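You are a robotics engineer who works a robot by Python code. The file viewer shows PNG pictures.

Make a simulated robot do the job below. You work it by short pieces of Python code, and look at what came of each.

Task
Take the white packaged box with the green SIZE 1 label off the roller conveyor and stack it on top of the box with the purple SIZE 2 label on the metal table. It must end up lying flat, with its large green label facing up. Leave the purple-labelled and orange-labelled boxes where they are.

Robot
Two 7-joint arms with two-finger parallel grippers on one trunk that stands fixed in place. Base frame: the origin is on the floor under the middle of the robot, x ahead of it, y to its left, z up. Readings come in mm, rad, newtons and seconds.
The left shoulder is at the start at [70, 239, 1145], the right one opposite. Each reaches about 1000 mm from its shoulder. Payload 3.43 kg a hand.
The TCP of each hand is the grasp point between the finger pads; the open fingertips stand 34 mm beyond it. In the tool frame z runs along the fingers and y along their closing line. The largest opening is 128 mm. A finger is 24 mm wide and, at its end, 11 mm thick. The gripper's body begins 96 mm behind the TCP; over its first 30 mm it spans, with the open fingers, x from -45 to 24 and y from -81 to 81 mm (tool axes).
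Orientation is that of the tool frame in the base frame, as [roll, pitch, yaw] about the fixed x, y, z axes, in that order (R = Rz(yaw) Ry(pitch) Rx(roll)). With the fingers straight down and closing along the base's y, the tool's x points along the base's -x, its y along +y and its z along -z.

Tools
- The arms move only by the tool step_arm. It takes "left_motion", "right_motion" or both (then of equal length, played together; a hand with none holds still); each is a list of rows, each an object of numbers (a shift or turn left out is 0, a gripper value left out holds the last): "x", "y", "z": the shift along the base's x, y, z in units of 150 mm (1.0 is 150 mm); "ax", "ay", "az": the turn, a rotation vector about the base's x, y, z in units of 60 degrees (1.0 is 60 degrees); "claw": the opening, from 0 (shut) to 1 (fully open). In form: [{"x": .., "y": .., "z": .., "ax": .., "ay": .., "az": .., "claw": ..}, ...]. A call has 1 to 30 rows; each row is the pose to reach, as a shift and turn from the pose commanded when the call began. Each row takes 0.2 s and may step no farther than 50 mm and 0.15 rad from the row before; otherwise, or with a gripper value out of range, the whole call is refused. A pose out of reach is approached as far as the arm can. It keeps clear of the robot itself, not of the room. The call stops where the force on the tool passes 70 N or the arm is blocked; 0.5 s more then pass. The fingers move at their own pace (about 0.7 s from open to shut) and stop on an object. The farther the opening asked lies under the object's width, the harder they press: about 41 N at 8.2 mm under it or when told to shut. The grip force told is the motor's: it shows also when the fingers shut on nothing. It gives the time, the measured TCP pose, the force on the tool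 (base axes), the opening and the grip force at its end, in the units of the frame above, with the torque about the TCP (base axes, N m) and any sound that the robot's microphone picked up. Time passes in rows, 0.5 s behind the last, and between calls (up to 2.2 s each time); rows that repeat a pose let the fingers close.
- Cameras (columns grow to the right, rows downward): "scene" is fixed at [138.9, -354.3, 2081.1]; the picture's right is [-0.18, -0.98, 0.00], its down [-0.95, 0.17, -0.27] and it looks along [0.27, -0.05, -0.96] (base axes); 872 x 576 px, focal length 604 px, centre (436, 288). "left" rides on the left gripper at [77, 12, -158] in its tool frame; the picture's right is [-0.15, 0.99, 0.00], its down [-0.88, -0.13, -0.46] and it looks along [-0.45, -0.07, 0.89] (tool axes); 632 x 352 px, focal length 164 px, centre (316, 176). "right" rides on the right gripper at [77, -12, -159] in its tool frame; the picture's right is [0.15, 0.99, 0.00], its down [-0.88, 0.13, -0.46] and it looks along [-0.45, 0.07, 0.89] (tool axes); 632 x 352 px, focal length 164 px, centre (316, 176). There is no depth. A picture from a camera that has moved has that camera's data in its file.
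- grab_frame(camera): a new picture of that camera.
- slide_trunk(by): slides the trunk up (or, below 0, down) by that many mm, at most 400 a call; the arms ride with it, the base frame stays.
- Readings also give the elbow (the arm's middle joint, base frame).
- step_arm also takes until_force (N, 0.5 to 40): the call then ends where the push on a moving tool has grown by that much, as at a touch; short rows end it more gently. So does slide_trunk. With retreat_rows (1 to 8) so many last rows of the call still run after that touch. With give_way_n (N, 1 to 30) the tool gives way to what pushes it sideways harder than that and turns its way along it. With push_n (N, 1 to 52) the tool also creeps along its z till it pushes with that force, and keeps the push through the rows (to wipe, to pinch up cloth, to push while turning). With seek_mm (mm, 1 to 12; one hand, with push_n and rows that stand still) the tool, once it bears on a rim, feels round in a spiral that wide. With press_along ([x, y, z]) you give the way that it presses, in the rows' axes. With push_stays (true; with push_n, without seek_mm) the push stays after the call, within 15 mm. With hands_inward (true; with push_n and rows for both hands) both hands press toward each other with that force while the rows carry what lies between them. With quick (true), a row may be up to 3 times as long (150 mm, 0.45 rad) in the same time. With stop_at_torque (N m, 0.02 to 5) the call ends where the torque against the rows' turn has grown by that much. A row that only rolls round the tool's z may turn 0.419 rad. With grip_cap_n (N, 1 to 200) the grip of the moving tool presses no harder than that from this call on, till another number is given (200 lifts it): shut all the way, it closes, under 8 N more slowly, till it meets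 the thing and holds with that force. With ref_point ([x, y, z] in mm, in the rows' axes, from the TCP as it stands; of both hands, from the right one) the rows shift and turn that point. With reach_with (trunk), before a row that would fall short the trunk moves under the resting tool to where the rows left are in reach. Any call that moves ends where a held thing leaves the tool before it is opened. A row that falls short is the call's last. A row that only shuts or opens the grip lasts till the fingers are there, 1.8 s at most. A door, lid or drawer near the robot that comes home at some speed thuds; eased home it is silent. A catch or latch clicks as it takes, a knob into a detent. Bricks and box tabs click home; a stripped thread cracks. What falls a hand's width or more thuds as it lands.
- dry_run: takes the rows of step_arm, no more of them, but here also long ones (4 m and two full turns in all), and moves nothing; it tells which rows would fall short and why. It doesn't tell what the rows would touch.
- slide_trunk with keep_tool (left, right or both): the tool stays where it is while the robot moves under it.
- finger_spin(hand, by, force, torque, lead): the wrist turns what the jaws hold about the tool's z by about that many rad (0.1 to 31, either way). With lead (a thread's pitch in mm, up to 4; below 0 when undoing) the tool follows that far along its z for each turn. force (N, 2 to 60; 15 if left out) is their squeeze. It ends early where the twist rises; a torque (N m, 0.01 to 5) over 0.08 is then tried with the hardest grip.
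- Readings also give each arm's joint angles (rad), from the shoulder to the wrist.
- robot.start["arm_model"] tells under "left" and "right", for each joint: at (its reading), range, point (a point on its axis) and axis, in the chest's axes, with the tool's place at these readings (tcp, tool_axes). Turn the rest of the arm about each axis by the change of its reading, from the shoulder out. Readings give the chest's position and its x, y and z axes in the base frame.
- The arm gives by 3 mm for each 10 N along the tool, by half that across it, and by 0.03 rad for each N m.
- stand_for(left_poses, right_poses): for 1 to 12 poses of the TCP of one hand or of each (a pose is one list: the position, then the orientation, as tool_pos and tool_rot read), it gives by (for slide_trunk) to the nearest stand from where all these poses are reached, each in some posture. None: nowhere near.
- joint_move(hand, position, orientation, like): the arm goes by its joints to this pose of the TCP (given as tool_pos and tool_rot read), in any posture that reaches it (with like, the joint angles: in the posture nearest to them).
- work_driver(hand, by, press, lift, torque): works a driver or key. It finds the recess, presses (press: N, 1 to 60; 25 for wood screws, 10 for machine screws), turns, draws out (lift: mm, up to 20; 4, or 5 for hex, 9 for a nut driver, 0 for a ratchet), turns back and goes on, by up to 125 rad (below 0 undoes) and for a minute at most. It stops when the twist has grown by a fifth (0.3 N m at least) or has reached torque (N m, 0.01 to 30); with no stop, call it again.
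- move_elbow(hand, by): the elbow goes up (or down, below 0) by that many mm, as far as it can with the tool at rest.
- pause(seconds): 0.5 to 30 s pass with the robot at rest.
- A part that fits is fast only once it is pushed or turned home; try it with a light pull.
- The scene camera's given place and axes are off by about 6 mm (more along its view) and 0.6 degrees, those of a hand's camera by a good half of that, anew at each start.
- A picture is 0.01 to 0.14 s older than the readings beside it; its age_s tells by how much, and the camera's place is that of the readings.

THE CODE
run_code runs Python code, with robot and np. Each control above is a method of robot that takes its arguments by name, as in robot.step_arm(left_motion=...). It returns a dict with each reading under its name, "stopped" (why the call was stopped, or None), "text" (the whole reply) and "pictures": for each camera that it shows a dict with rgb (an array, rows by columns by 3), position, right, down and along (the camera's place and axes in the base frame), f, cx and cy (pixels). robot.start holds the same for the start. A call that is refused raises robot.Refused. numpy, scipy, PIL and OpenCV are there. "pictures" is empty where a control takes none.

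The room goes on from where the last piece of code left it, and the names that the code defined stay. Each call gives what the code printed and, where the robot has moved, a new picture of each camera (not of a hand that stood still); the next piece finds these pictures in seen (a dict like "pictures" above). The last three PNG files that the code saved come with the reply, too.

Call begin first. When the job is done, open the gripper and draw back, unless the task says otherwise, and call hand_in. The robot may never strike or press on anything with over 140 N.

Request:
begin()

```text
The code runs in /workdir/runs/start0.
t: 0.0
left_tool_pos: [673.5, -69.3, 1169.3]
left_tool_rot: [-3.141, 0.003, 3.141]
left_ft_force: [0.6, 0.4, 0.1]
left_ft_torque: [0.01, 0.0, 0.01]
left_width: 127.9
left_finger_force: 0.1
left_joint angles: [1.826, -0.119, -1.18, 0.808, 1.511, -2.007, 0.963]
left_elbow: [475.2, 158.4, 1264.2]
right_tool_pos: [376.0, -450.6, 1243.6]
right_tool_rot: [-3.14, 0.002, -3.141]
right_ft_force: [0.0, 0.1, 0.3]
right_ft_torque: [0.0, 0.01, -0.01]
right_width: 128.1
right_finger_force: 0.2
right_joint angles: [0.021, 2.096, 0.497, 1.902, -0.881, 1.819, -2.59]
right_elbow: [92.9, -601.8, 1373.8]
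trunk travel left (down, up): [-625.0, 315.0]
chest position: [-3.1, 6.0, 1145.1]
chest axes: [[1.0, -0.0004, 0.0028], [0.0004, 1.0, -0.0041], [-0.0028, 0.0041, 1.0]]
at 0 s; pictures: scene, right, left
```

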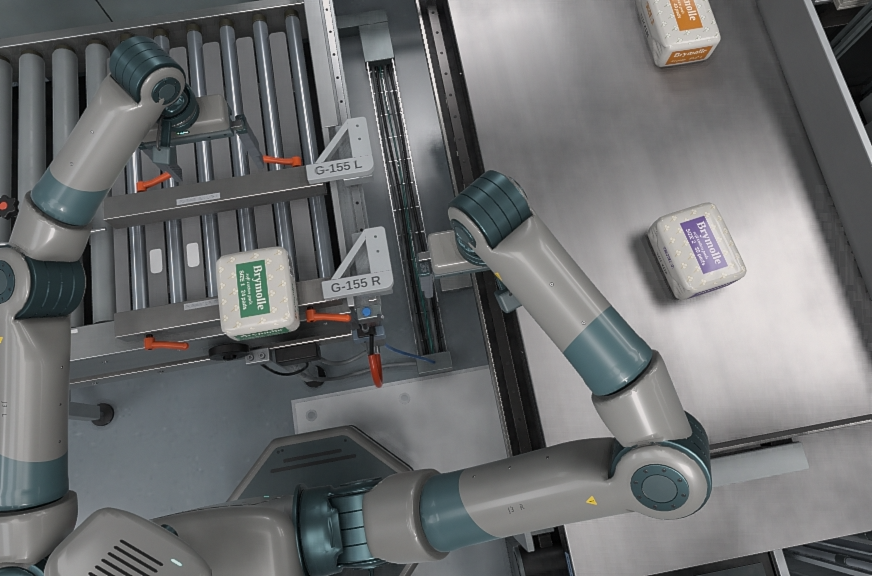

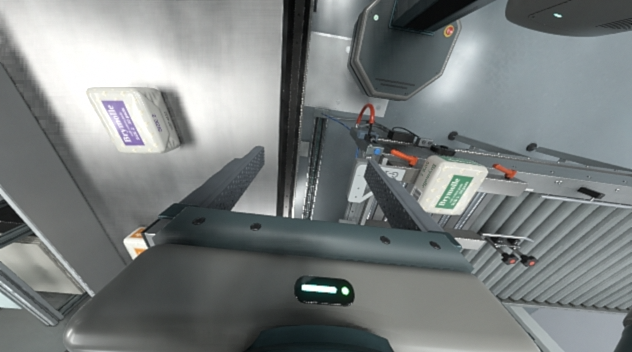

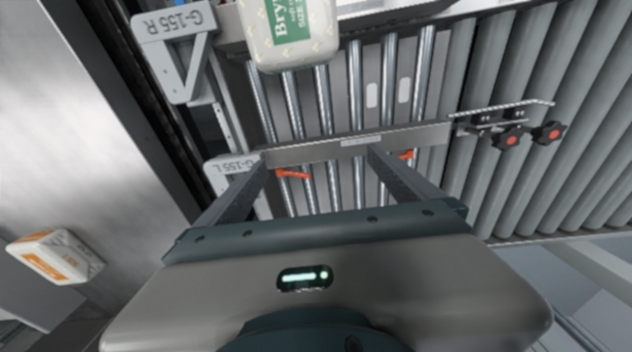

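```python
from PIL import Image
import numpy as np
print(robot.start.keys())
P = robot.start['pictures']
for k,v in P.items():
    print(k,{a:b for a,b in v.items() if a!='rgb'})
print(robot.start['arm_model'])
def crop(pic,box,scale,name):
    im=Image.fromarray(np.asarray(pic['rgb']).astype(np.uint8)).crop(box)
    im=im.resize((im.width*scale,im.height*scale),Image.BICUBIC)
    im.save(name)
crop(P['scene'],(190,220,350,370),6,'a.png')
crop(P['scene'],(620,180,780,320),6,'b.png')
crop(P['right'],(0,0,632,352),2,'c.png')
```

```text
dict_keys(['stopped', 'text', 't', 'left_tool_pos', 'left_tool_rot', 'left_ft_force', 'left_ft_torque', 'left_width', 'left_finger_force', 'left_joint angles', 'left_elbow', 'right_tool_pos', 'right_tool_rot', 'right_ft_force', 'right_ft_torque', 'right_width', 'right_finger_force', 'right_joint angles', 'right_elbow', 'trunk travel left (down, up)', 'chest position', 'chest axes', 'pictures', 'arm_model'])
scene {'position': array([ 138.9, -354.3, 2081.1]), 'right': array([-0.1778, -0.9841,  0.    ]), 'down': array([-0.9465,  0.171 , -0.2738]), 'along': array([ 0.2694, -0.0487, -0.9618]), 'f': 604.2, 'cx': 436.0, 'cy': 288.0, 'age_s': 0.038}
right {'position': array([ 298.8, -460.9, 1403.3]), 'right': array([-0.1469,  0.9891, -0.0013]), 'down': array([0.8799, 0.1313, 0.4568]), 'along': array([ 0.452 ,  0.0659, -0.8896]), 'f': 163.8, 'cx': 316.0, 'cy': 176.0, 'age_s': 0.025}
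left {'position': array([ 595.2,  -57.8, 1328.3]), 'right': array([ 0.1472,  0.9891, -0.0011]), 'down': array([ 0.88  , -0.1304,  0.4568]), 'along': array([ 0.4516, -0.0683, -0.8896]), 'f': 163.8, 'cx': 316.0, 'cy': 176.0, 'age_s': 0.028}
{'left': {'at': [1.82649, -0.11833, -1.18054, 0.80844, 1.51128, -2.0073, 0.96377], 'range': [[-1.15192, 2.96706], [-0.40143, 2.56563], [-2.56563, 2.56563], [0.03491, 2.51327], [-2.86234, 2.86234], [-2.00713, 2.00713], [-3.00197, 3.00197]], 'point': [[73.2, 158.6, -0.2], [73.2, 234.8, 0.1], [196.8, 219.5, 32.0], [478.5, 153.7, 117.4], [561.6, 91.2, 160.3], [680.4, -79.9, 255.3], [680.1, -79.5, 200.3]], 'axis': [[0.0, -1.0, -0.0041], [-0.2502, -0.0039, 0.9682], [-0.9614, 0.1191, -0.2479], [0.1879, -0.374, -0.9082], [-0.5188, 0.7474, -0.4151], [-0.8213, -0.5704, -0.0006], [0.0044, -0.0073, 1.0]], 'slides': [False, False, False, False, False, False, False], 'tcp': [679.4, -78.2, 19.3], 'tool_axes': [[-1.0, 0.0, 0.0044], [0.0, 1.0, 0.0073], [-0.0044, 0.0073, -1.0]]}, 'right': {'at': [0.02164, 2.09544, 0.49759, 1.90189, -0.88104, 1.81898, -2.58937], 'range': [[-1.15192, 2.96706], [-0.40143, 2.56563], [-2.56563, 2.56563], [0.03491, 2.51327], [-2.86234, 2.86234], [-2.00713, 2.00713], [-3.00197, 3.00197]], 'point': [[73.2, -168.0, -1.5], [73.2, -244.1, -1.8], [72.0, -355.6, 62.1], [97.6, -608.0, 225.3], [195.6, -577.7, 271.6], [384.8, -461.8, 327.8], [384.5, -461.4, 272.8]], 'axis': [[0.0, -1.0, -0.0041], [-0.9998, 0.0001, -0.0189], [-0.0095, -0.8675, 0.4973], [-0.4915, 0.4371, 0.7532], [0.8266, 0.5065, 0.2454], [-0.5243, 0.8515, 0.0085], [-0.0047, 0.0071, -1.0]], 'slides': [False, False, False, False, False, False, False], 'tcp': [383.7, -460.1, 91.8], 'tool_axes': [[-1.0, 0.0003, 0.0047], [0.0003, 1.0, 0.0071], [-0.0047, 0.0071, -1.0]]}}
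at 0 s; pictures: a.png, b.png, c.png
```

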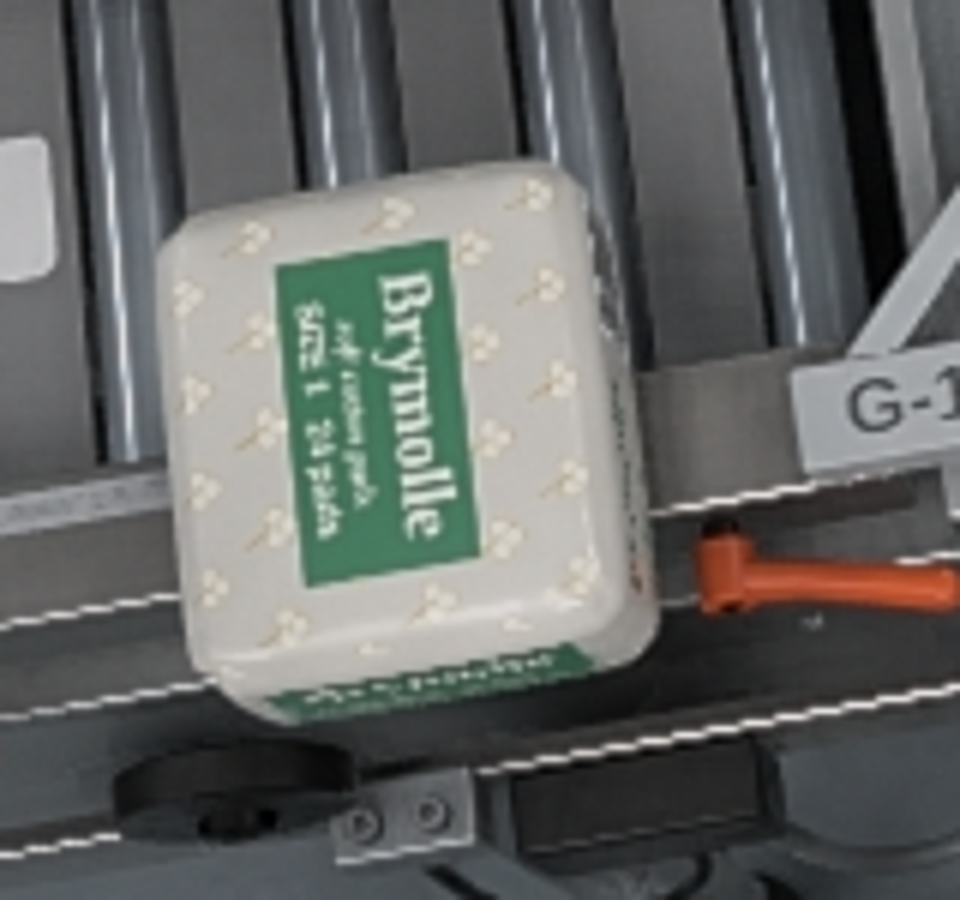

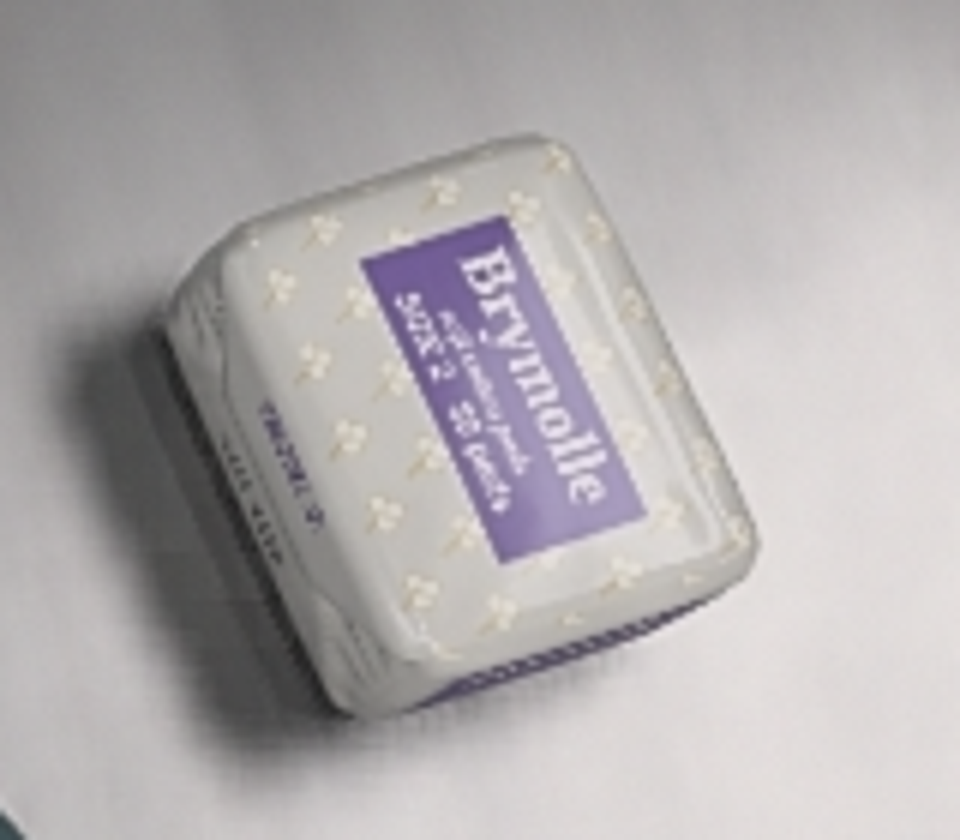

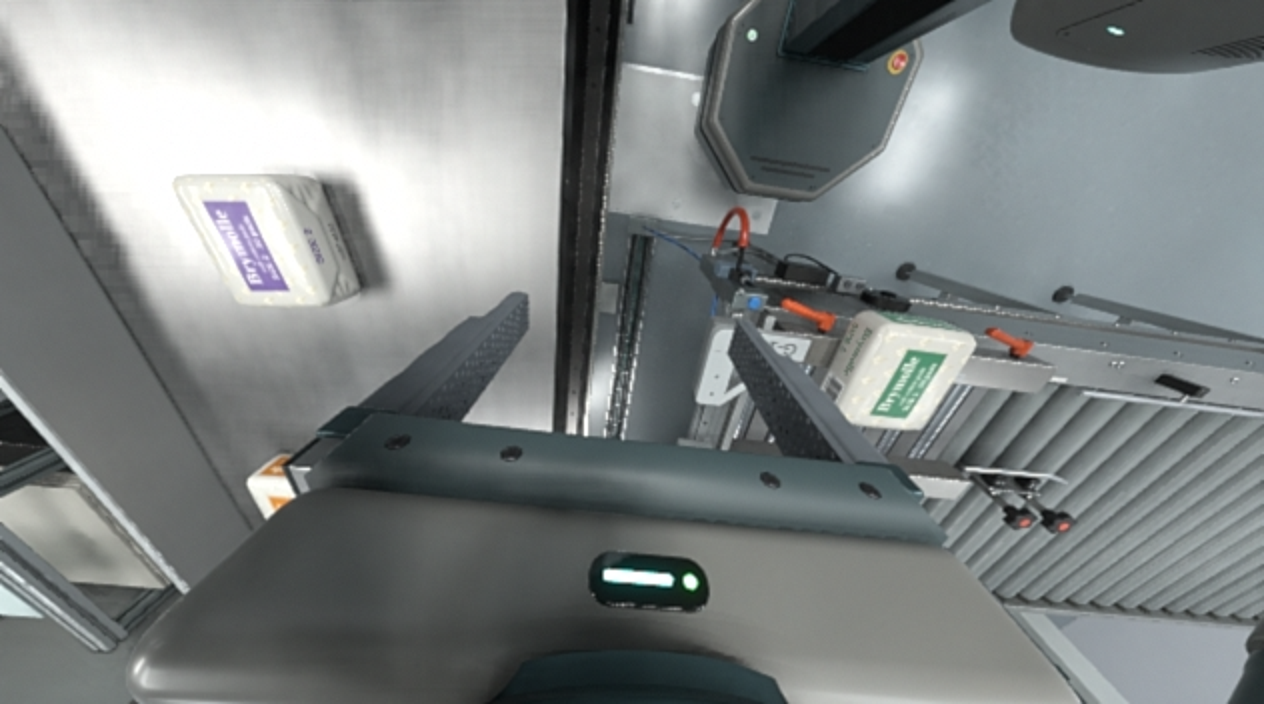

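```python
crop(P['right'],(390,135,510,235),8,'a.png')
crop(P['right'],(75,70,195,170),8,'b.png')
crop(P['left'],(200,0,400,110),6,'c.png')
```

```text
at 0 s; pictures: a.png, b.png, c.png
```

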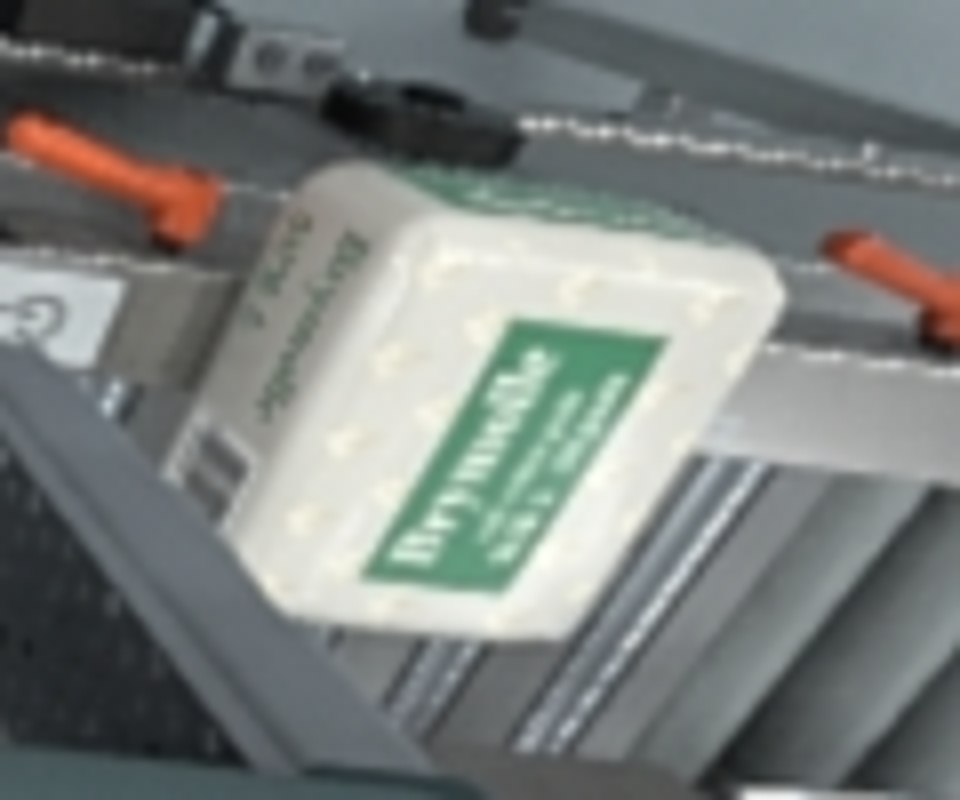

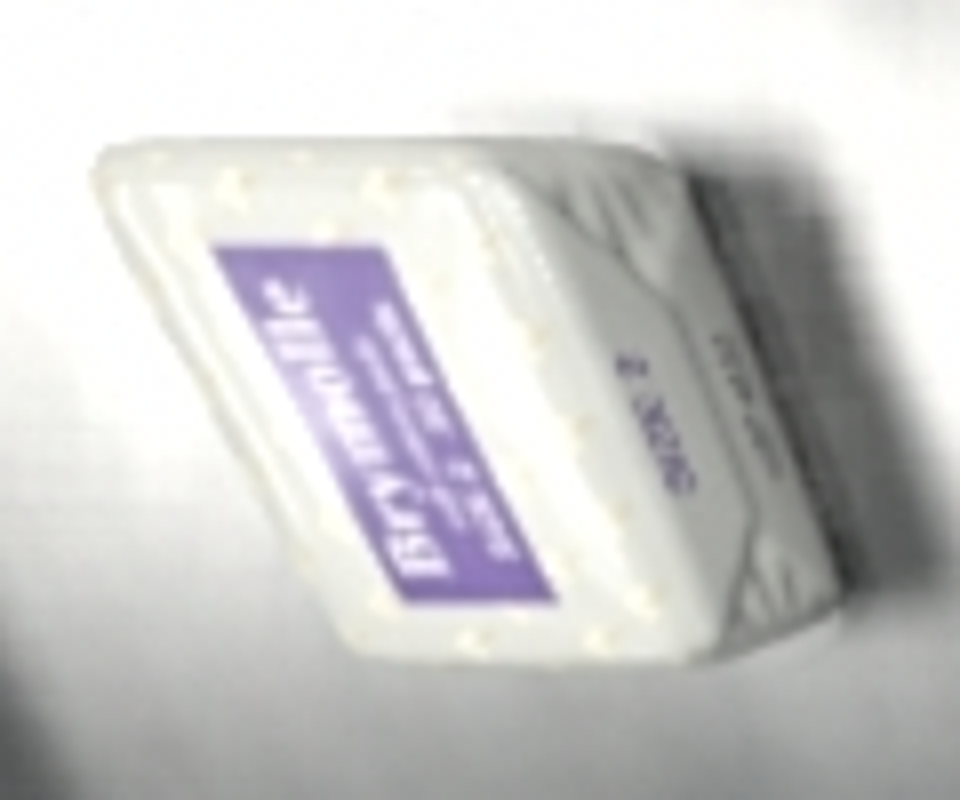

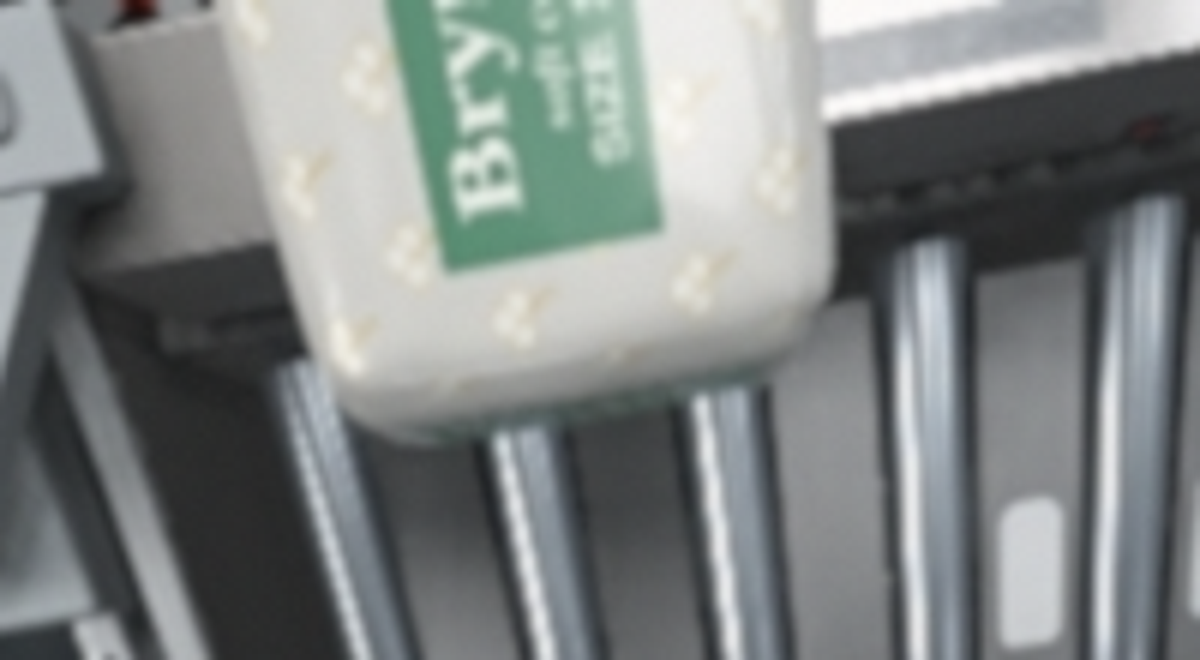

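```python
np.set_printoptions(precision=1,suppress=True)
def ray(pic,u,v):
    d=np.array(pic['along'])+np.array(pic['right'])*(u-pic['cx'])/pic['f']+np.array(pic['down'])*(v-pic['cy'])/pic['f']
    return np.array(pic['position'],float),d/np.linalg.norm(d)
def tri(obs):
    A=np.zeros((3,3));b=np.zeros(3)
    rs=[ray(*o) for o in obs]
    for p,d in rs:
        M=np.eye(3)-np.outer(d,d);A+=M;b+=M@p
    X=np.linalg.solve(A,b)
    return X,[round(float(np.linalg.norm(np.cross(X-p,d))),1) for p,d in rs]
def proj(pic,X):
    d=np.array(X)-pic['position']
    z=d@pic['along']
    return np.array([pic['cx']+pic['f']*(d@pic['right'])/z,pic['cy']+pic['f']*(d@pic['down'])/z])
def atz(pic,u,v,z):
    p,d=ray(pic,u,v);return p+d*(z-p[2])/d[2]
def c(o,s,p): return (o[0]+p[0]/s,o[1]+p[1]/s)
S,R,L=P['scene'],P['right'],P['left']
gs=[c((190,220),6,p) for p in [(276,267),(447,239),(481,555),(306,587)]]
gr=[c((390,135),8,p) for p in [(503,594),(360,579),(510,319),(673,338)]]
gl=[c((200,0),6,p) for p in [(664,231),(446,273)]]
G=[]
for i in range(4):
    o=[(S,*gs[i]),(R,*gr[i])]
    X=tri(o);G.append(X[0]);print('g',X)
    if i<2: print('  SL',tri([(S,*gs[i]),(L,*gl[i])]),' RL',tri([(R,*gr[i]),(L,*gl[i])]))
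ps=[c((620,180),6,p) for p in [(360,262),(505,214),(648,517),(502,565)]]
pr=[c((75,70),8,p) for p in [(560,603),(400,603),(211,245),(383,246)]]
PP=[]
for i in range(4):
    X=tri([(S,*ps[i]),(R,*pr[i])]);PP.append(X[0]);print('p',X)
print(np.mean(G,0),np.mean(PP,0))
```

```text
g (array([ 525.6,  -62.1, 1057.3]), [6.0, 6.0])
  SL (array([ 533. ,  -58.6, 1051.3]), [3.1, 3.1])  RL (array([ 527.8,  -53.7, 1047.2]), [3.6, 3.6])
g (array([ 525.7, -113. , 1058.1]), [5.5, 5.5])
  SL (array([ 533. , -109. , 1048.3]), [3.6, 3.6])  RL (array([ 528.5, -104.4, 1047.8]), [3.0, 3.0])
g (array([ 428.2, -114.1, 1058.5]), [4.7, 4.7])
g (array([ 427. ,  -63.7, 1059.3]), [5.1, 5.1])
p (array([ 498.6, -912.3,  959.9]), [1.0, 1.0])
p (array([ 504.9, -962.5,  964.2]), [0.8, 0.8])
p (array([ 394.4, -976.6,  964.5]), [0.1, 0.1])
p (array([ 387.3, -925.7,  963.6]), [0.1, 0.1])
[ 476.6  -88.2 1058.3] [ 446.3 -944.3  963. ]
at 0 s; pictures: none, as the robot has not moved
```

```python
for p in [(158,260),(190,660),(200,213),(540,158),(585,205),(622,610),(660,625),(300,722),(600,680),(230,665),(600,605)]:
    print(p,atz(S,*c((190,220),6,p),1045),atz(S,*c((190,220),6,p),990))
print()
for p in [(225,20),(300,340),(822,20),(835,260),(400,440),(780,370)]:
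    print(p,atz(L,*c((200,0),6,p),1040),atz(L,*c((200,0),6,p),990))
print()
for p in [(225,250),(535,135),(760,550),(420,660),(165,310),(345,712)]:
    print(p,atz(S,*c((620,180),6,p),955),atz(S,*c((620,180),6,p),895))
# rail features
print(tri([(S,*c((190,220),6,(725,560))),(R,*c((390,135),8,(190,200)))]))
crop(S,(60,100,420,400),3,'a.png')
```

```text
(158, 260) [ 545.1  -25.  1045. ] [566.7  -7.6 990. ]
(190, 660) [ 420.6  -24.4 1045. ] [435.6  -6.9 990. ]
(200, 213) [ 557.8  -38.7 1045. ] [580.  -21.9 990. ]
(540, 158) [ 557.1 -141.6 1045. ] [ 579.3 -130.3  990. ]
(585, 205) [ 539.7 -153.3 1045. ] [ 560.9 -142.6  990. ]
(622, 610) [ 413.1 -150.  1045. ] [ 427.6 -139.2  990. ]
(660, 625) [ 406.6 -160.4 1045. ] [ 420.8 -150.1  990. ]
(300, 722) [ 396.6  -54.3 1045. ] [410.3 -38.4 990. ]
(600, 680) [ 393.5 -141.3 1045. ] [ 407. -130.  990.]
(230, 665) [ 417.   -35.8 1045. ] [431.8 -18.9 990. ]
(600, 605) [ 415.7 -143.8 1045. ] [ 430.4 -132.7  990. ]

(225, 20) [ 480.2 -143.  1040. ] [ 460.3 -157.7  990. ]
(300, 340) [ 536.5 -145.5 1040. ] [ 526.3 -160.7  990. ]
(822, 20) [ 499.1  -16.6 1040. ] [482.4  -9.5 990. ]
(835, 260) [ 540.2  -17.2 1040. ] [530.7 -10.2 990. ]
(400, 440) [ 559.8 -127.6 1040. ] [ 553.7 -139.7  990. ]
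(780, 370) [ 559.4  -32.2 1040. ] [553.2 -27.8 990. ]

(225, 250) [ 511.3 -871.9  955. ] [ 531.2 -899.5  895. ]
(535, 135) [ 532.9 -986.   955. ] [  553.9 -1019.7   895. ]
(760, 550) [  379.1 -1014.3   955. ] [  391.9 -1049.4   895. ]
(420, 660) [ 362.9 -894.5  955. ] [ 374.9 -923.3  895. ]
(165, 310) [ 494.2 -846.4  955. ] [ 513.1 -872.6  895. ]
(345, 712) [ 350.5 -865.8  955. ] [ 361.8 -893.   895. ]
(array([ 431.6, -171.3,  983.8]), [7.6, 7.6])
at 0 s; pictures: a.png
```

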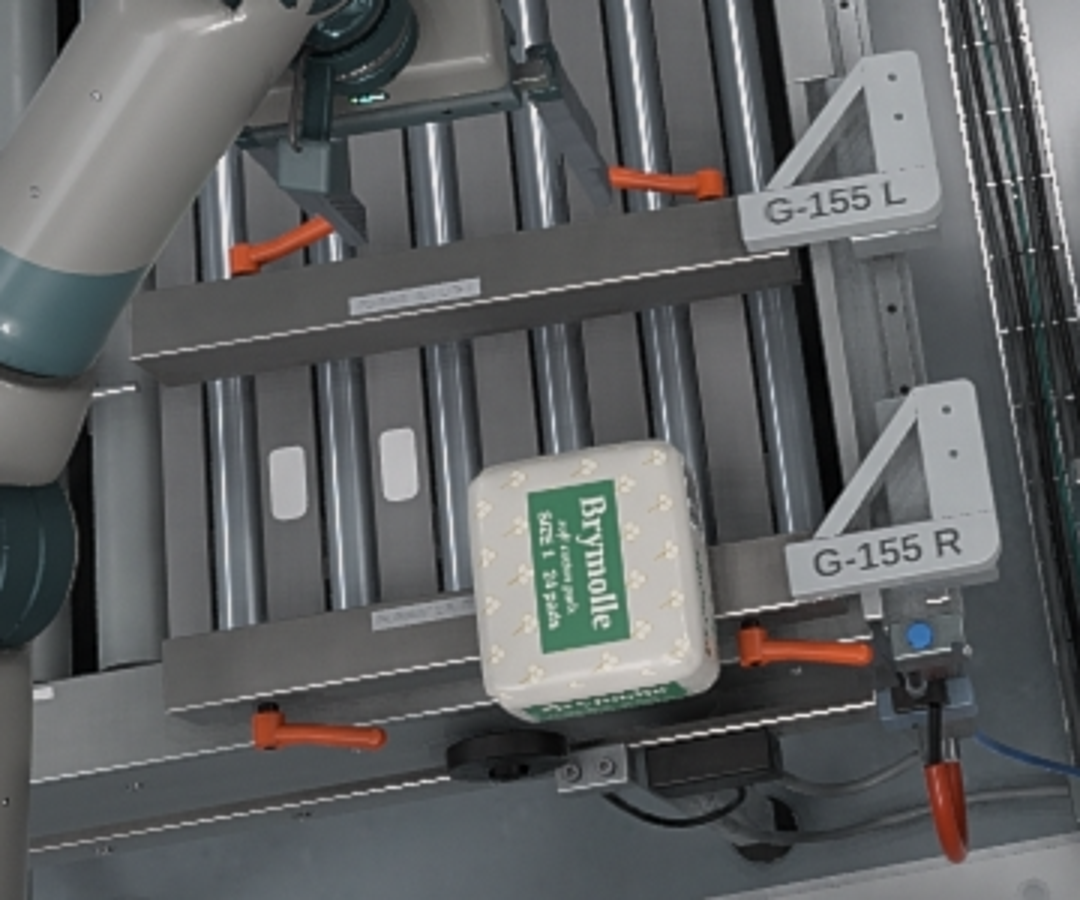

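```python
from scipy.spatial.transform import Rotation as Rot
st=dict(robot.start)
def upd(r):
    global st
    for k,v in r.items():
        if k not in('pictures',): st[k]=v
    return r
def pose(h): return np.array(st[h+'_tool_pos'],float),Rot.from_euler('xyz',st[h+'_tool_rot'])
def rows_rel(d,rv=(0,0,0),claw=None,step=30,astep=0.1,hold=0):
    d=np.array(d,float);rv=np.array(rv,float)
    n=int(max(1,np.ceil(np.linalg.norm(d)/step),np.ceil(np.linalg.norm(rv)/astep)))
    rows=[]
    for i in list(range(1,n+1))+[n]*hold:
        s=i/n
        r=dict(zip(['x','y','z'],map(float,d*s/150)));r.update(zip(['ax','ay','az'],map(float,rv*s/(np.pi/3))))
        if claw is not None:r['claw']=claw
        rows.append(r)
    return rows
def rows_to(h,p,Rt=None,**k):
    p0,R0=pose(h)
    rv=(Rt*R0.inv()).as_rotvec() if Rt is not None else np.zeros(3)
    return rows_rel(np.array(p)-p0,rv,**k)
def show(r,h):
    print('stopped',r['stopped'],'t',r['t'])
    for k in['tool_pos','tool_rot','ft_force','ft_torque','width','finger_force','joint angles','elbow']:
        print(' ',h,k,r.get(h+'_'+k))
def go(h,p,Rt=None,opts={},**k):
    r=upd(robot.step_arm(**{h+'_motion':rows_to(h,p,Rt,**k)},**opts));show(r,h);return r
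def dry(h,p,Rt=None,**k):
    r=robot.dry_run(**{h+'_motion':rows_to(h,p,Rt,**k)});print(r['text']);return r
DOWN=Rot.from_matrix(np.diag([-1,1,-1.]))
def Rz(a): return Rot.from_euler('z',a,degrees=True)
def Ry(a): return Rot.from_euler('y',a,degrees=True)
def Rx(a): return Rot.from_euler('x',a,degrees=True)
dry('left',[560,-95,1150],DOWN)
dry('left',[520,-95,1130],DOWN)
dry('right',[480,-86,1130],DOWN)
print(robot.stand_for(right_poses=[[480,-86,1030,np.pi,0,np.pi],[480,-86,1200,np.pi,0,np.pi],[446,-944,1200,np.pi,0,np.pi],[446,-944,1000,np.pi,0,np.pi]])['text'])
```

```text
every row is in reach
every row is in reach
right hand would fall short: row 13, 14 (row 13: joint 2 at its end (1 is at the shoulder); short by 9.0 mm and 0.0 rad; another posture of the arm reaches the last pose; with reach_with the robot looks for a place from which the rows are in reach)
by: None
at 0 s; pictures: scene
```

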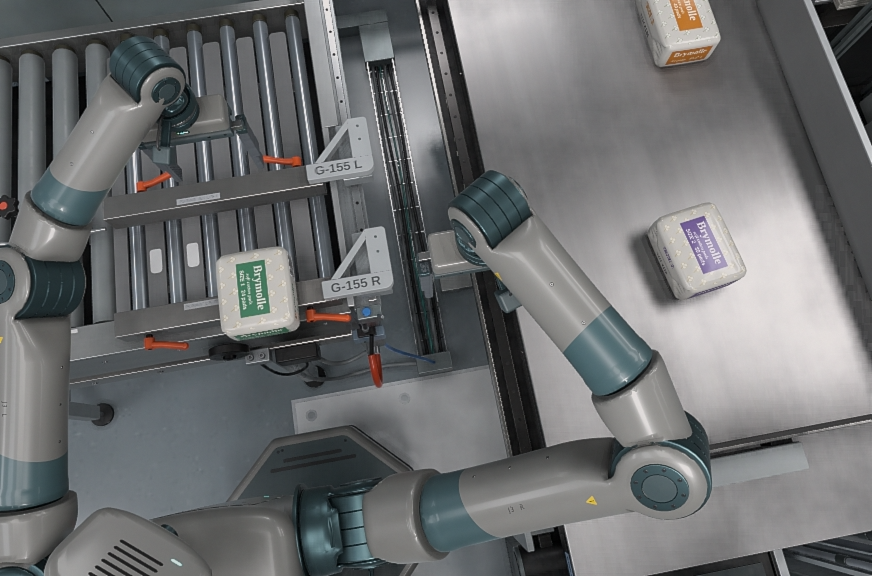

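```python
def P6(p,Rm): return [float(x) for x in p]+[float(x) for x in Rm.as_euler('xyz')]
for t in [0,15,20,25,30,35,40,45]:
    Rp=Ry(-t)*DOWN
    Rq=Rz(7)*Ry(-t)*DOWN
    a=robot.stand_for(right_poses=[P6([480,-86,1025],Rp),P6([480,-86,1130],Rp)])['text']
    b=robot.stand_for(right_poses=[P6([446,-944,1005],Rq),P6([446,-944,1080],Rq)])['text']
    print(t,Rp.as_matrix()[:,2].round(2).tolist(),a,b)
```

```text
0 [0.0, 0.0, -1.0] by: 0.0 by: None
15 [0.26, 0.0, -0.97] by: 0.0 by: None
20 [0.34, 0.0, -0.94] by: 0.0 by: None
25 [0.42, 0.0, -0.91] by: 0.0 by: None
30 [0.5, 0.0, -0.87] by: 0.0 by: None
35 [0.57, 0.0, -0.82] by: 0.0 by: None
40 [0.64, 0.0, -0.77] by: -100.0 by: None
45 [0.71, 0.0, -0.71] by: -100.0 by: None
at 0 s; pictures: scene
```

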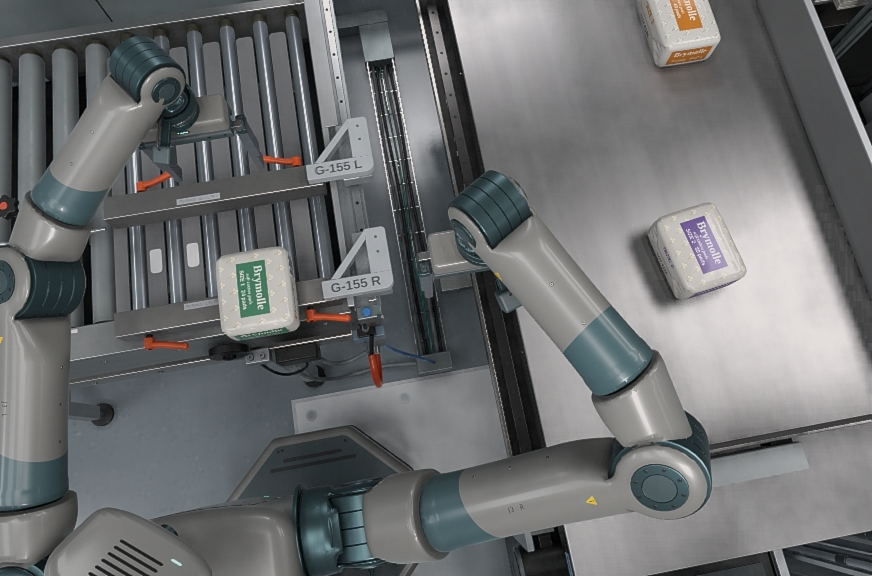

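```python
views=[]
r=go('left',[570,-97,1135],DOWN)
print(r['pictures'].keys())
v=robot.grab_frame(camera='left')['pictures']['left'];views.append(v)
crop(v,(216,0,416,200),5,'a.png')
```

```text
stopped None t 1.4
  left tool_pos [569.7, -94.9, 1134.9]
  left tool_rot [-3.141, 0.005, -3.141]
  left ft_force [-0.2, 0.6, 0.8]
  left ft_torque [-0.02, 0.02, 0.02]
  left width 127.9
  left finger_force 0.0
  left joint angles [1.915, 0.014, -1.456, 1.321, 1.876, -1.768, 1.358]
  left elbow [471.1, 214.0, 1295.0]
dict_keys([])
at 1 s; pictures: scene, left, a.png
```

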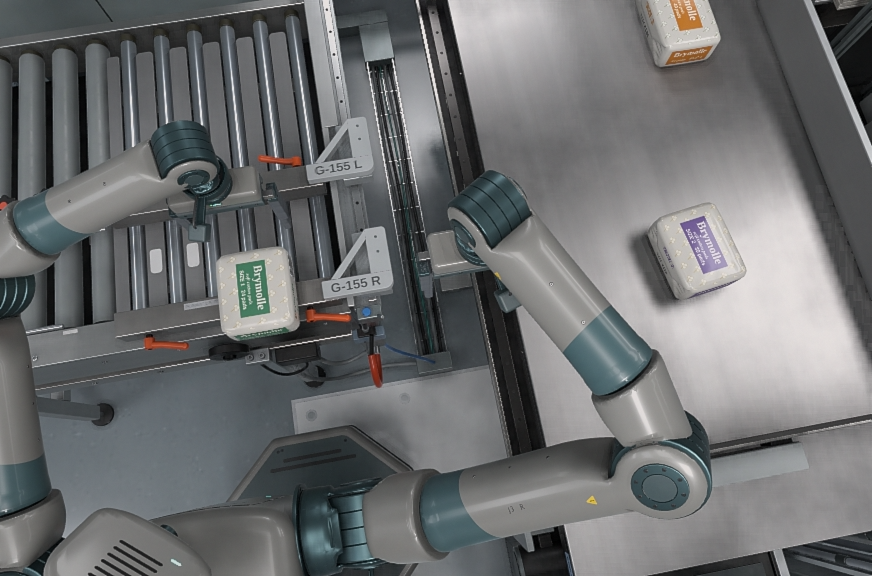

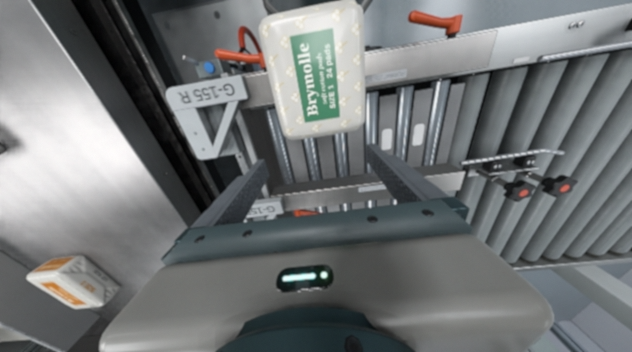

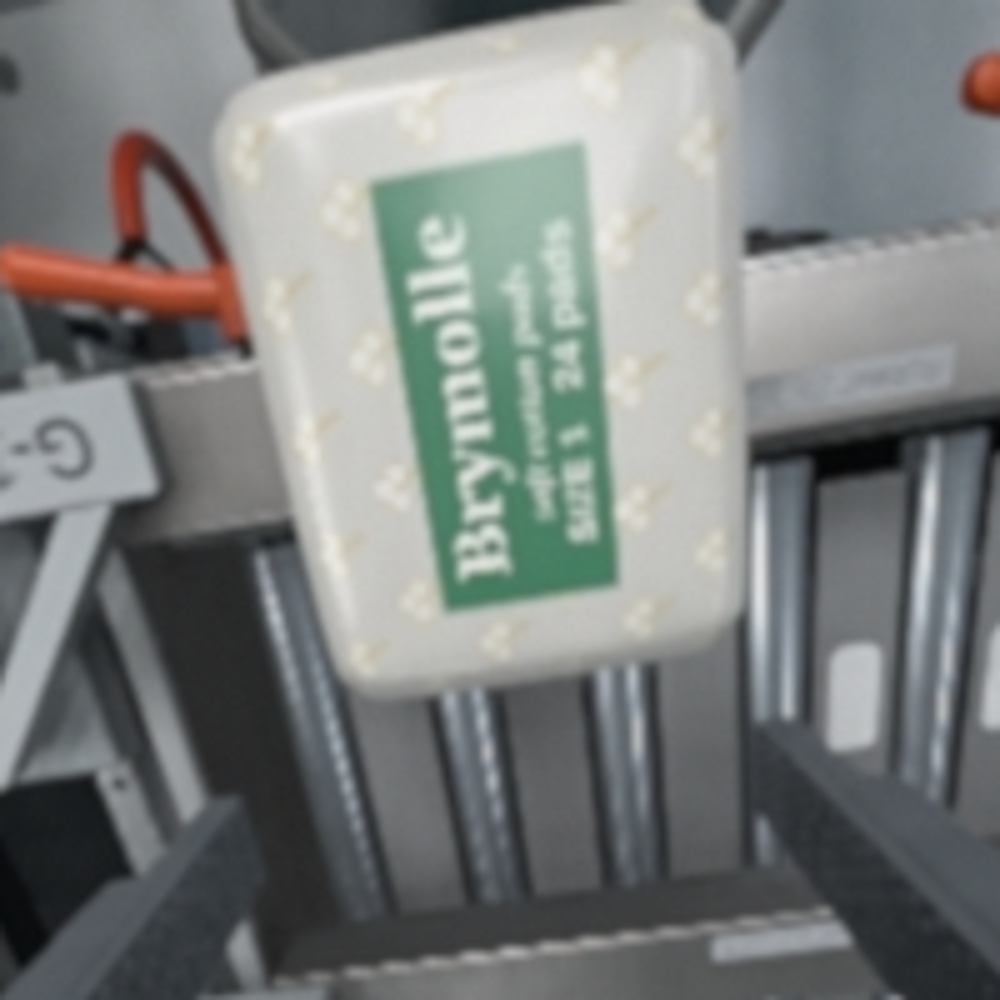

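```python
for p in [[600,-170,1125],[600,-20,1125],[600,-97,1105],[530,-97,1120]]:
    r=go('left',p,DOWN,hold=2)
    v=robot.grab_frame(camera='left')['pictures']['left'];views.append(v)
W=Image.new('RGB',(1264*1,704))
for i,v in enumerate(views[1:]):
    W.paste(Image.fromarray(v['rgb']),((i%2)*632,(i//2)*352))
W.save('a.png')
```

```text
stopped None t 3.5
  left tool_pos [602.9, -172.5, 1124.7]
  left tool_rot [-3.14, -0.004, -3.14]
  left ft_force [-0.3, 0.3, -0.5]
  left ft_torque [0.01, 0.01, 0.01]
  left width 127.9
  left finger_force 0.0
  left joint angles [1.897, -0.211, -1.468, 0.949, 1.82, -1.784, 1.206]
  left elbow [457.5, 117.9, 1279.3]
stopped None t 5.4
  left tool_pos [599.6, -20.8, 1125.0]
  left tool_rot [-3.138, -0.004, -3.142]
  left ft_force [0.5, 0.6, -0.3]
  left ft_torque [0.04, 0.01, 0.01]
  left width 127.9
  left finger_force 0.0
  left joint angles [1.885, 0.162, -1.461, 1.384, 1.857, -1.785, 1.271]
  left elbow [473.1, 274.9, 1278.9]
stopped None t 6.6
  left tool_pos [598.1, -96.0, 1104.6]
  left tool_rot [3.136, -0.004, -3.141]
  left ft_force [0.3, 0.3, 0.1]
  left ft_torque [-0.01, 0.01, -0.01]
  left width 127.9
  left finger_force 0.0
  left joint angles [1.871, -0.007, -1.491, 1.237, 1.834, -1.751, 1.279]
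  left elbow [477.3, 203.6, 1275.5]
stopped None t 7.8
  left tool_pos [530.6, -97.7, 1119.5]
  left tool_rot [3.138, 0.008, -3.138]
  left ft_force [0.3, -0.2, 0.6]
  left ft_torque [-0.01, 0.02, -0.02]
  left width 127.9
  left finger_force 0.1
  left joint angles [1.901, 0.038, -1.44, 1.478, 1.885, -1.744, 1.489]
  left elbow [475.1, 224.8, 1286.4]
at 8 s; pictures: scene, left, a.png
```

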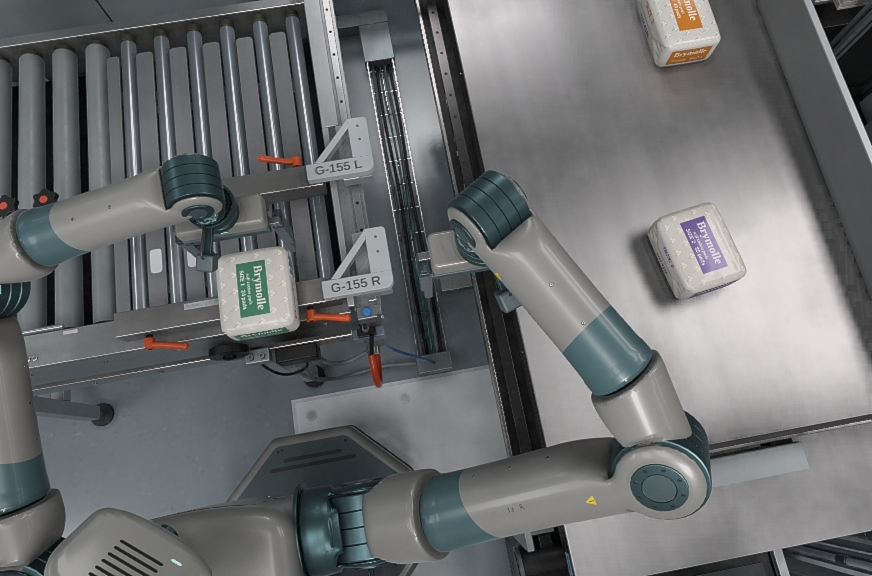

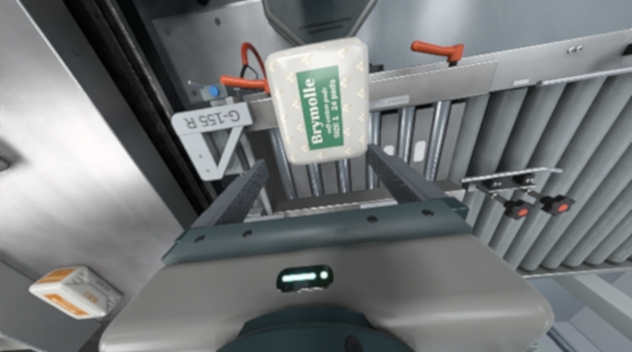

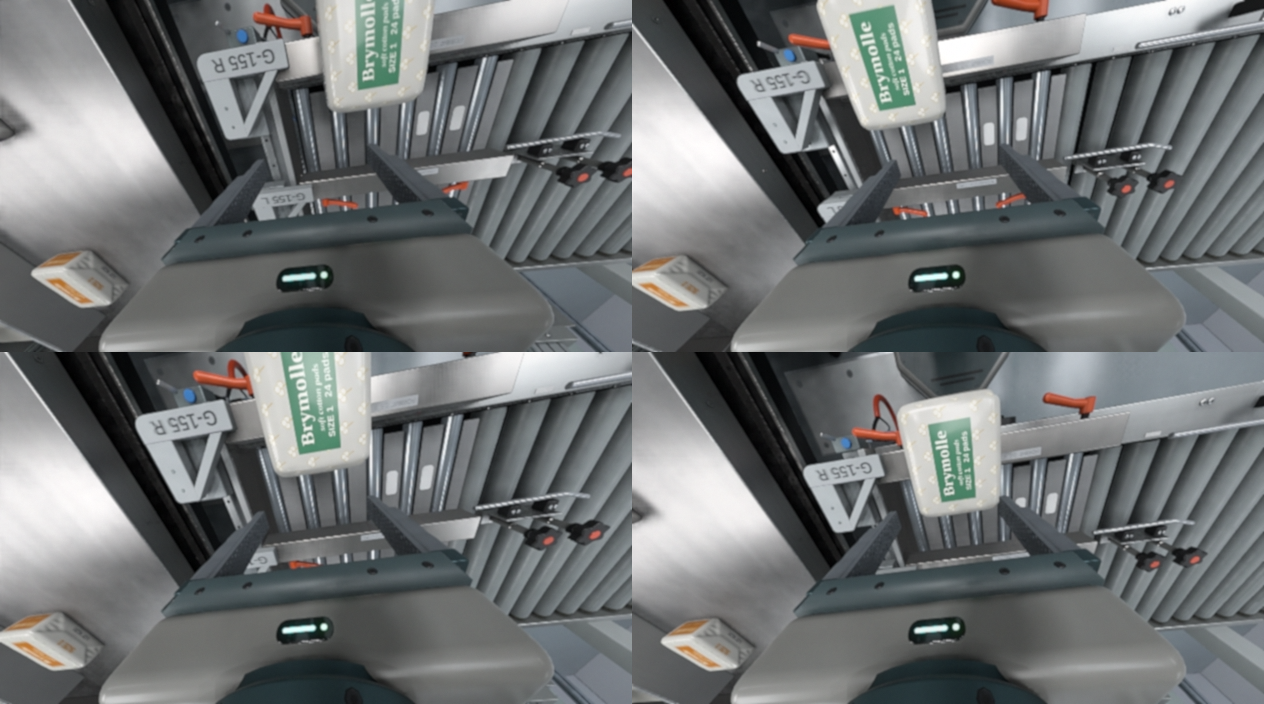

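```python
import cv2
from scipy.ndimage import map_coordinates
from scipy.optimize import least_squares
np.set_printoptions(precision=2,suppress=True)
def samp(img,pts):
    return map_coordinates(img,[pts[...,1]-0.5,pts[...,0]-0.5],order=1,mode='nearest')
def edge_pts(img,a,b,w=3,n=20,lo=0.12,hi=0.88,sign=0):
    a=np.array(a);b=np.array(b);t=(b-a)/np.linalg.norm(b-a);nn=np.array([-t[1],t[0]])
    out=[];ss=np.arange(-w,w+.01,0.1)
    for s in np.linspace(lo,hi,n):
        p=a+(b-a)*s
        q=p+ss[:,None]*nn
        if q[:,1].min()<1 or q[:,1].max()>img.shape[0]-1 or q[:,0].min()<1 or q[:,0].max()>img.shape[1]-1: continue
        pr=samp(img,q)
        m=(pr[:5].mean()+pr[-5:].mean())/2
        k=np.where(np.diff(np.sign(pr-m))!=0)[0]
        if len(k)==0: continue
        k=k[np.argmin(abs(ss[k]))]
        out.append(p+nn*(ss[k]+0.1*(m-pr[k])/(pr[k+1]-pr[k])))
    return np.array(out)
def rect(par):
    x,y,z,yaw,l,w=par[:6]
    Rm=Rz(yaw).as_matrix()
    return np.array([[x,y,z]+Rm@np.array([sx*l/2,sy*w/2,0]) for sx,sy in[(1,1),(1,-1),(-1,-1),(-1,1)]])
def fit_label(vs,par,chan=0,iters=(5,3,2.5),verbose=True):
    for w in iters:
        E=[]
        for v in vs:
            img=v['rgb'][...,chan].astype(float)
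            C=[proj(v,X) for X in rect(par)]
            for i in range(4):
                e=edge_pts(img,C[i],C[(i+1)%4],w=w)
                if len(e)>3:E.append((v,i,e))
        def res(p):
            out=[]
            for v,i,e in E:
                X=rect(p);a=proj(v,X[i]);b=proj(v,X[(i+1)%4]);t=(b-a)/np.linalg.norm(b-a)
                out.append((e-a)@np.array([-t[1],t[0]]))
            return np.concatenate(out)
        s=least_squares(res,par,loss='soft_l1',f_scale=0.3);par=s.x
        if verbose: print(par,np.sqrt(np.mean(s.fun**2)))
    return par
cs=[c((216,0),5,p) for p in[(620,585),(446,612),(370,182),(585,140)]]
print([atz(views[0],*q,1050) for q in cs])
gp=fit_label(views,[480,-82,1050,-1,100,51])
def ortho(v,z,x0,x1,y0,y1,s=4):
    xs=np.arange(x1,x0,-1/s);ys=np.arange(y1,y0,-1/s)
    X=np.stack(list(np.meshgrid(xs,ys,indexing='ij'))+[np.full((len(xs),len(ys)),z)],-1)-v['position']
    zz=X@v['along'];u=v['cx']+v['f']*(X@v['right'])/zz-.5;w=v['cy']+v['f']*(X@v['down'])/zz-.5
    return cv2.remap(np.ascontiguousarray(v['rgb']),u.astype(np.float32),w.astype(np.float32),cv2.INTER_CUBIC)
Image.fromarray(np.hstack([ortho(views[i],gp[2],380,580,-165,5) for i in(0,4)])).save('a.png')
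```

```text
[array([ 527.2 ,  -56.32, 1050.  ]), array([ 527.26, -106.05, 1050.  ]), array([ 430.18, -106.61, 1050.  ]), array([ 430.01,  -56.57, 1050.  ])]
[ 479.07  -81.42 1043.49    0.52   99.87   52.28] 0.42737358920897023
[ 479.14  -81.62 1043.82    0.28   99.65   51.63] 0.3356343005417354
[ 479.14  -81.62 1043.82    0.27   99.64   51.59] 0.3082692116834067
at 8 s; pictures: a.png
```

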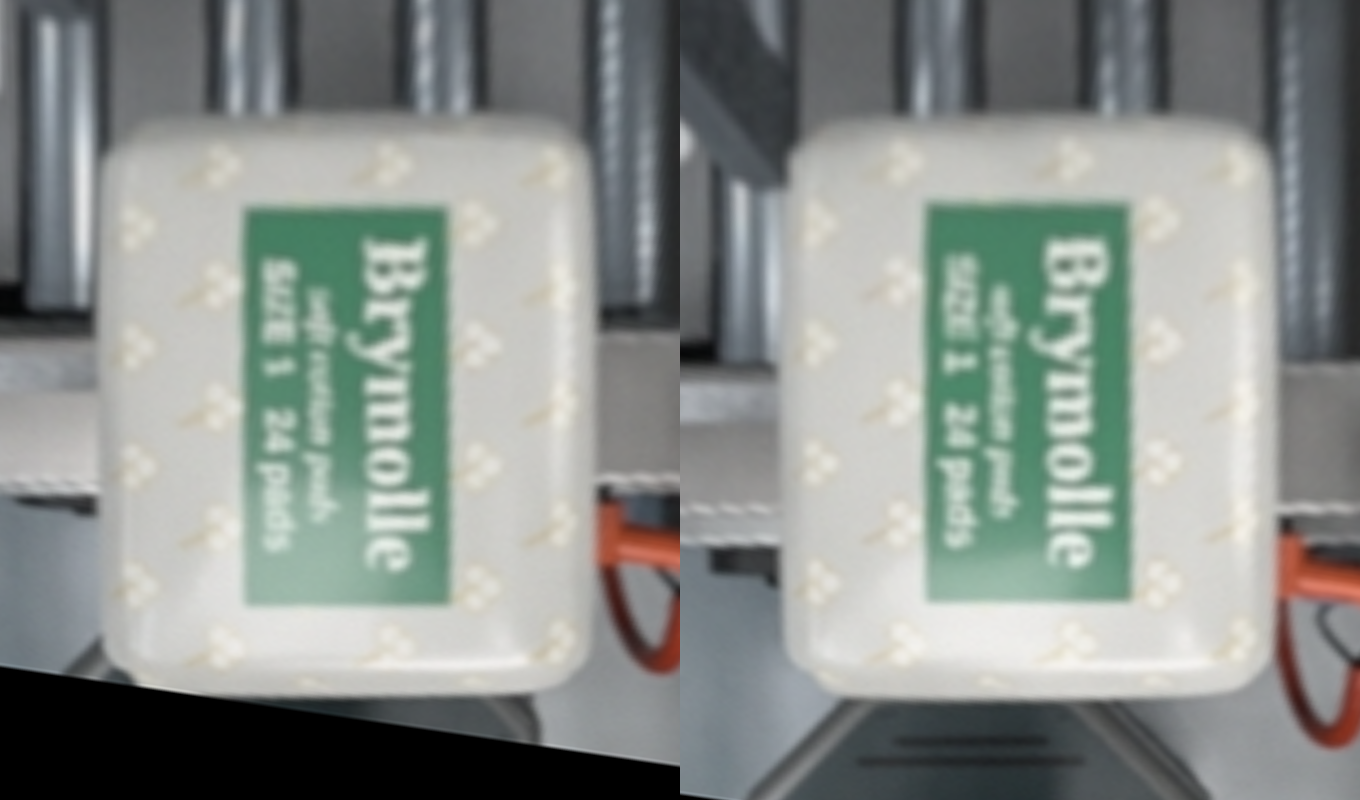

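```python
for v in views: print(v['position'])
ims=[ortho(views[i],1020,400,560,-165,5,s=3) for i in(1,2,3)]
Image.fromarray(np.hstack(ims)).save('a.png')
# silhouette lines: y at z=1043.8 and slope
def sil(v,z=1043.8):
    out=[]
    im=ortho(v,z,400,560,-175,15,s=8).astype(float).mean(2)
    for x in [520,510,505,450,445]:
        row=im[int((560-x)*8)-8:int((560-x)*8)+8].mean(0)
        ys=15-np.arange(len(row))/8
        g=np.gradient(cv2.GaussianBlur(row[None],(0,0),3)[0])
        m=(ys>-35)&(ys<0); yl=ys[m][np.argmax(g[m])]
        m=(ys>-160)&(ys<-130); yr=ys[m][np.argmin(g[m])]
        out.append((x,yl,yr))
    return np.array(out)
for v in views:
    print(v['position']);print(sil(v).T)
```

```text
[ 490.6  -85.1 1292.9]
[ 524.8 -160.6 1282.8]
[ 521.1  -10.5 1284.3]
[ 521.   -86.  1263.8]
[ 452.1  -87.6 1278.5]
[ 490.6  -85.1 1292.9]
[[ 520.    510.    505.    450.    445.  ]
 [ -13.75  -13.62  -19.5   -19.62  -25.5 ]
 [-158.25 -158.25 -143.88 -143.88 -144.38]]
[ 524.8 -160.6 1282.8]
[[ 520.    510.    505.    450.    445.  ]
 [ -22.    -22.38  -22.38   -0.12   -0.12]
 [-149.5  -148.38 -149.   -148.88 -149.38]]
[ 521.1  -10.5 1284.3]
[[ 520.    510.    505.    450.    445.  ]
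 [ -14.    -14.    -14.38  -14.62  -14.75]
 [-141.62 -141.75 -141.25 -140.75 -140.88]]
[ 521.   -86.  1263.8]
[[ 520.    510.    505.    450.    445.  ]
 [ -17.75  -19.    -19.12  -19.88  -34.88]
 [-154.5  -143.75 -143.5  -143.5  -145.88]]
[ 452.1  -87.6 1278.5]
[[ 520.    510.    505.    450.    445.  ]
 [  -7.75  -16.25  -16.25  -25.    -15.25]
 [-143.75 -143.88 -143.88 -144.25 -144.12]]
at 8 s; pictures: a.png
```

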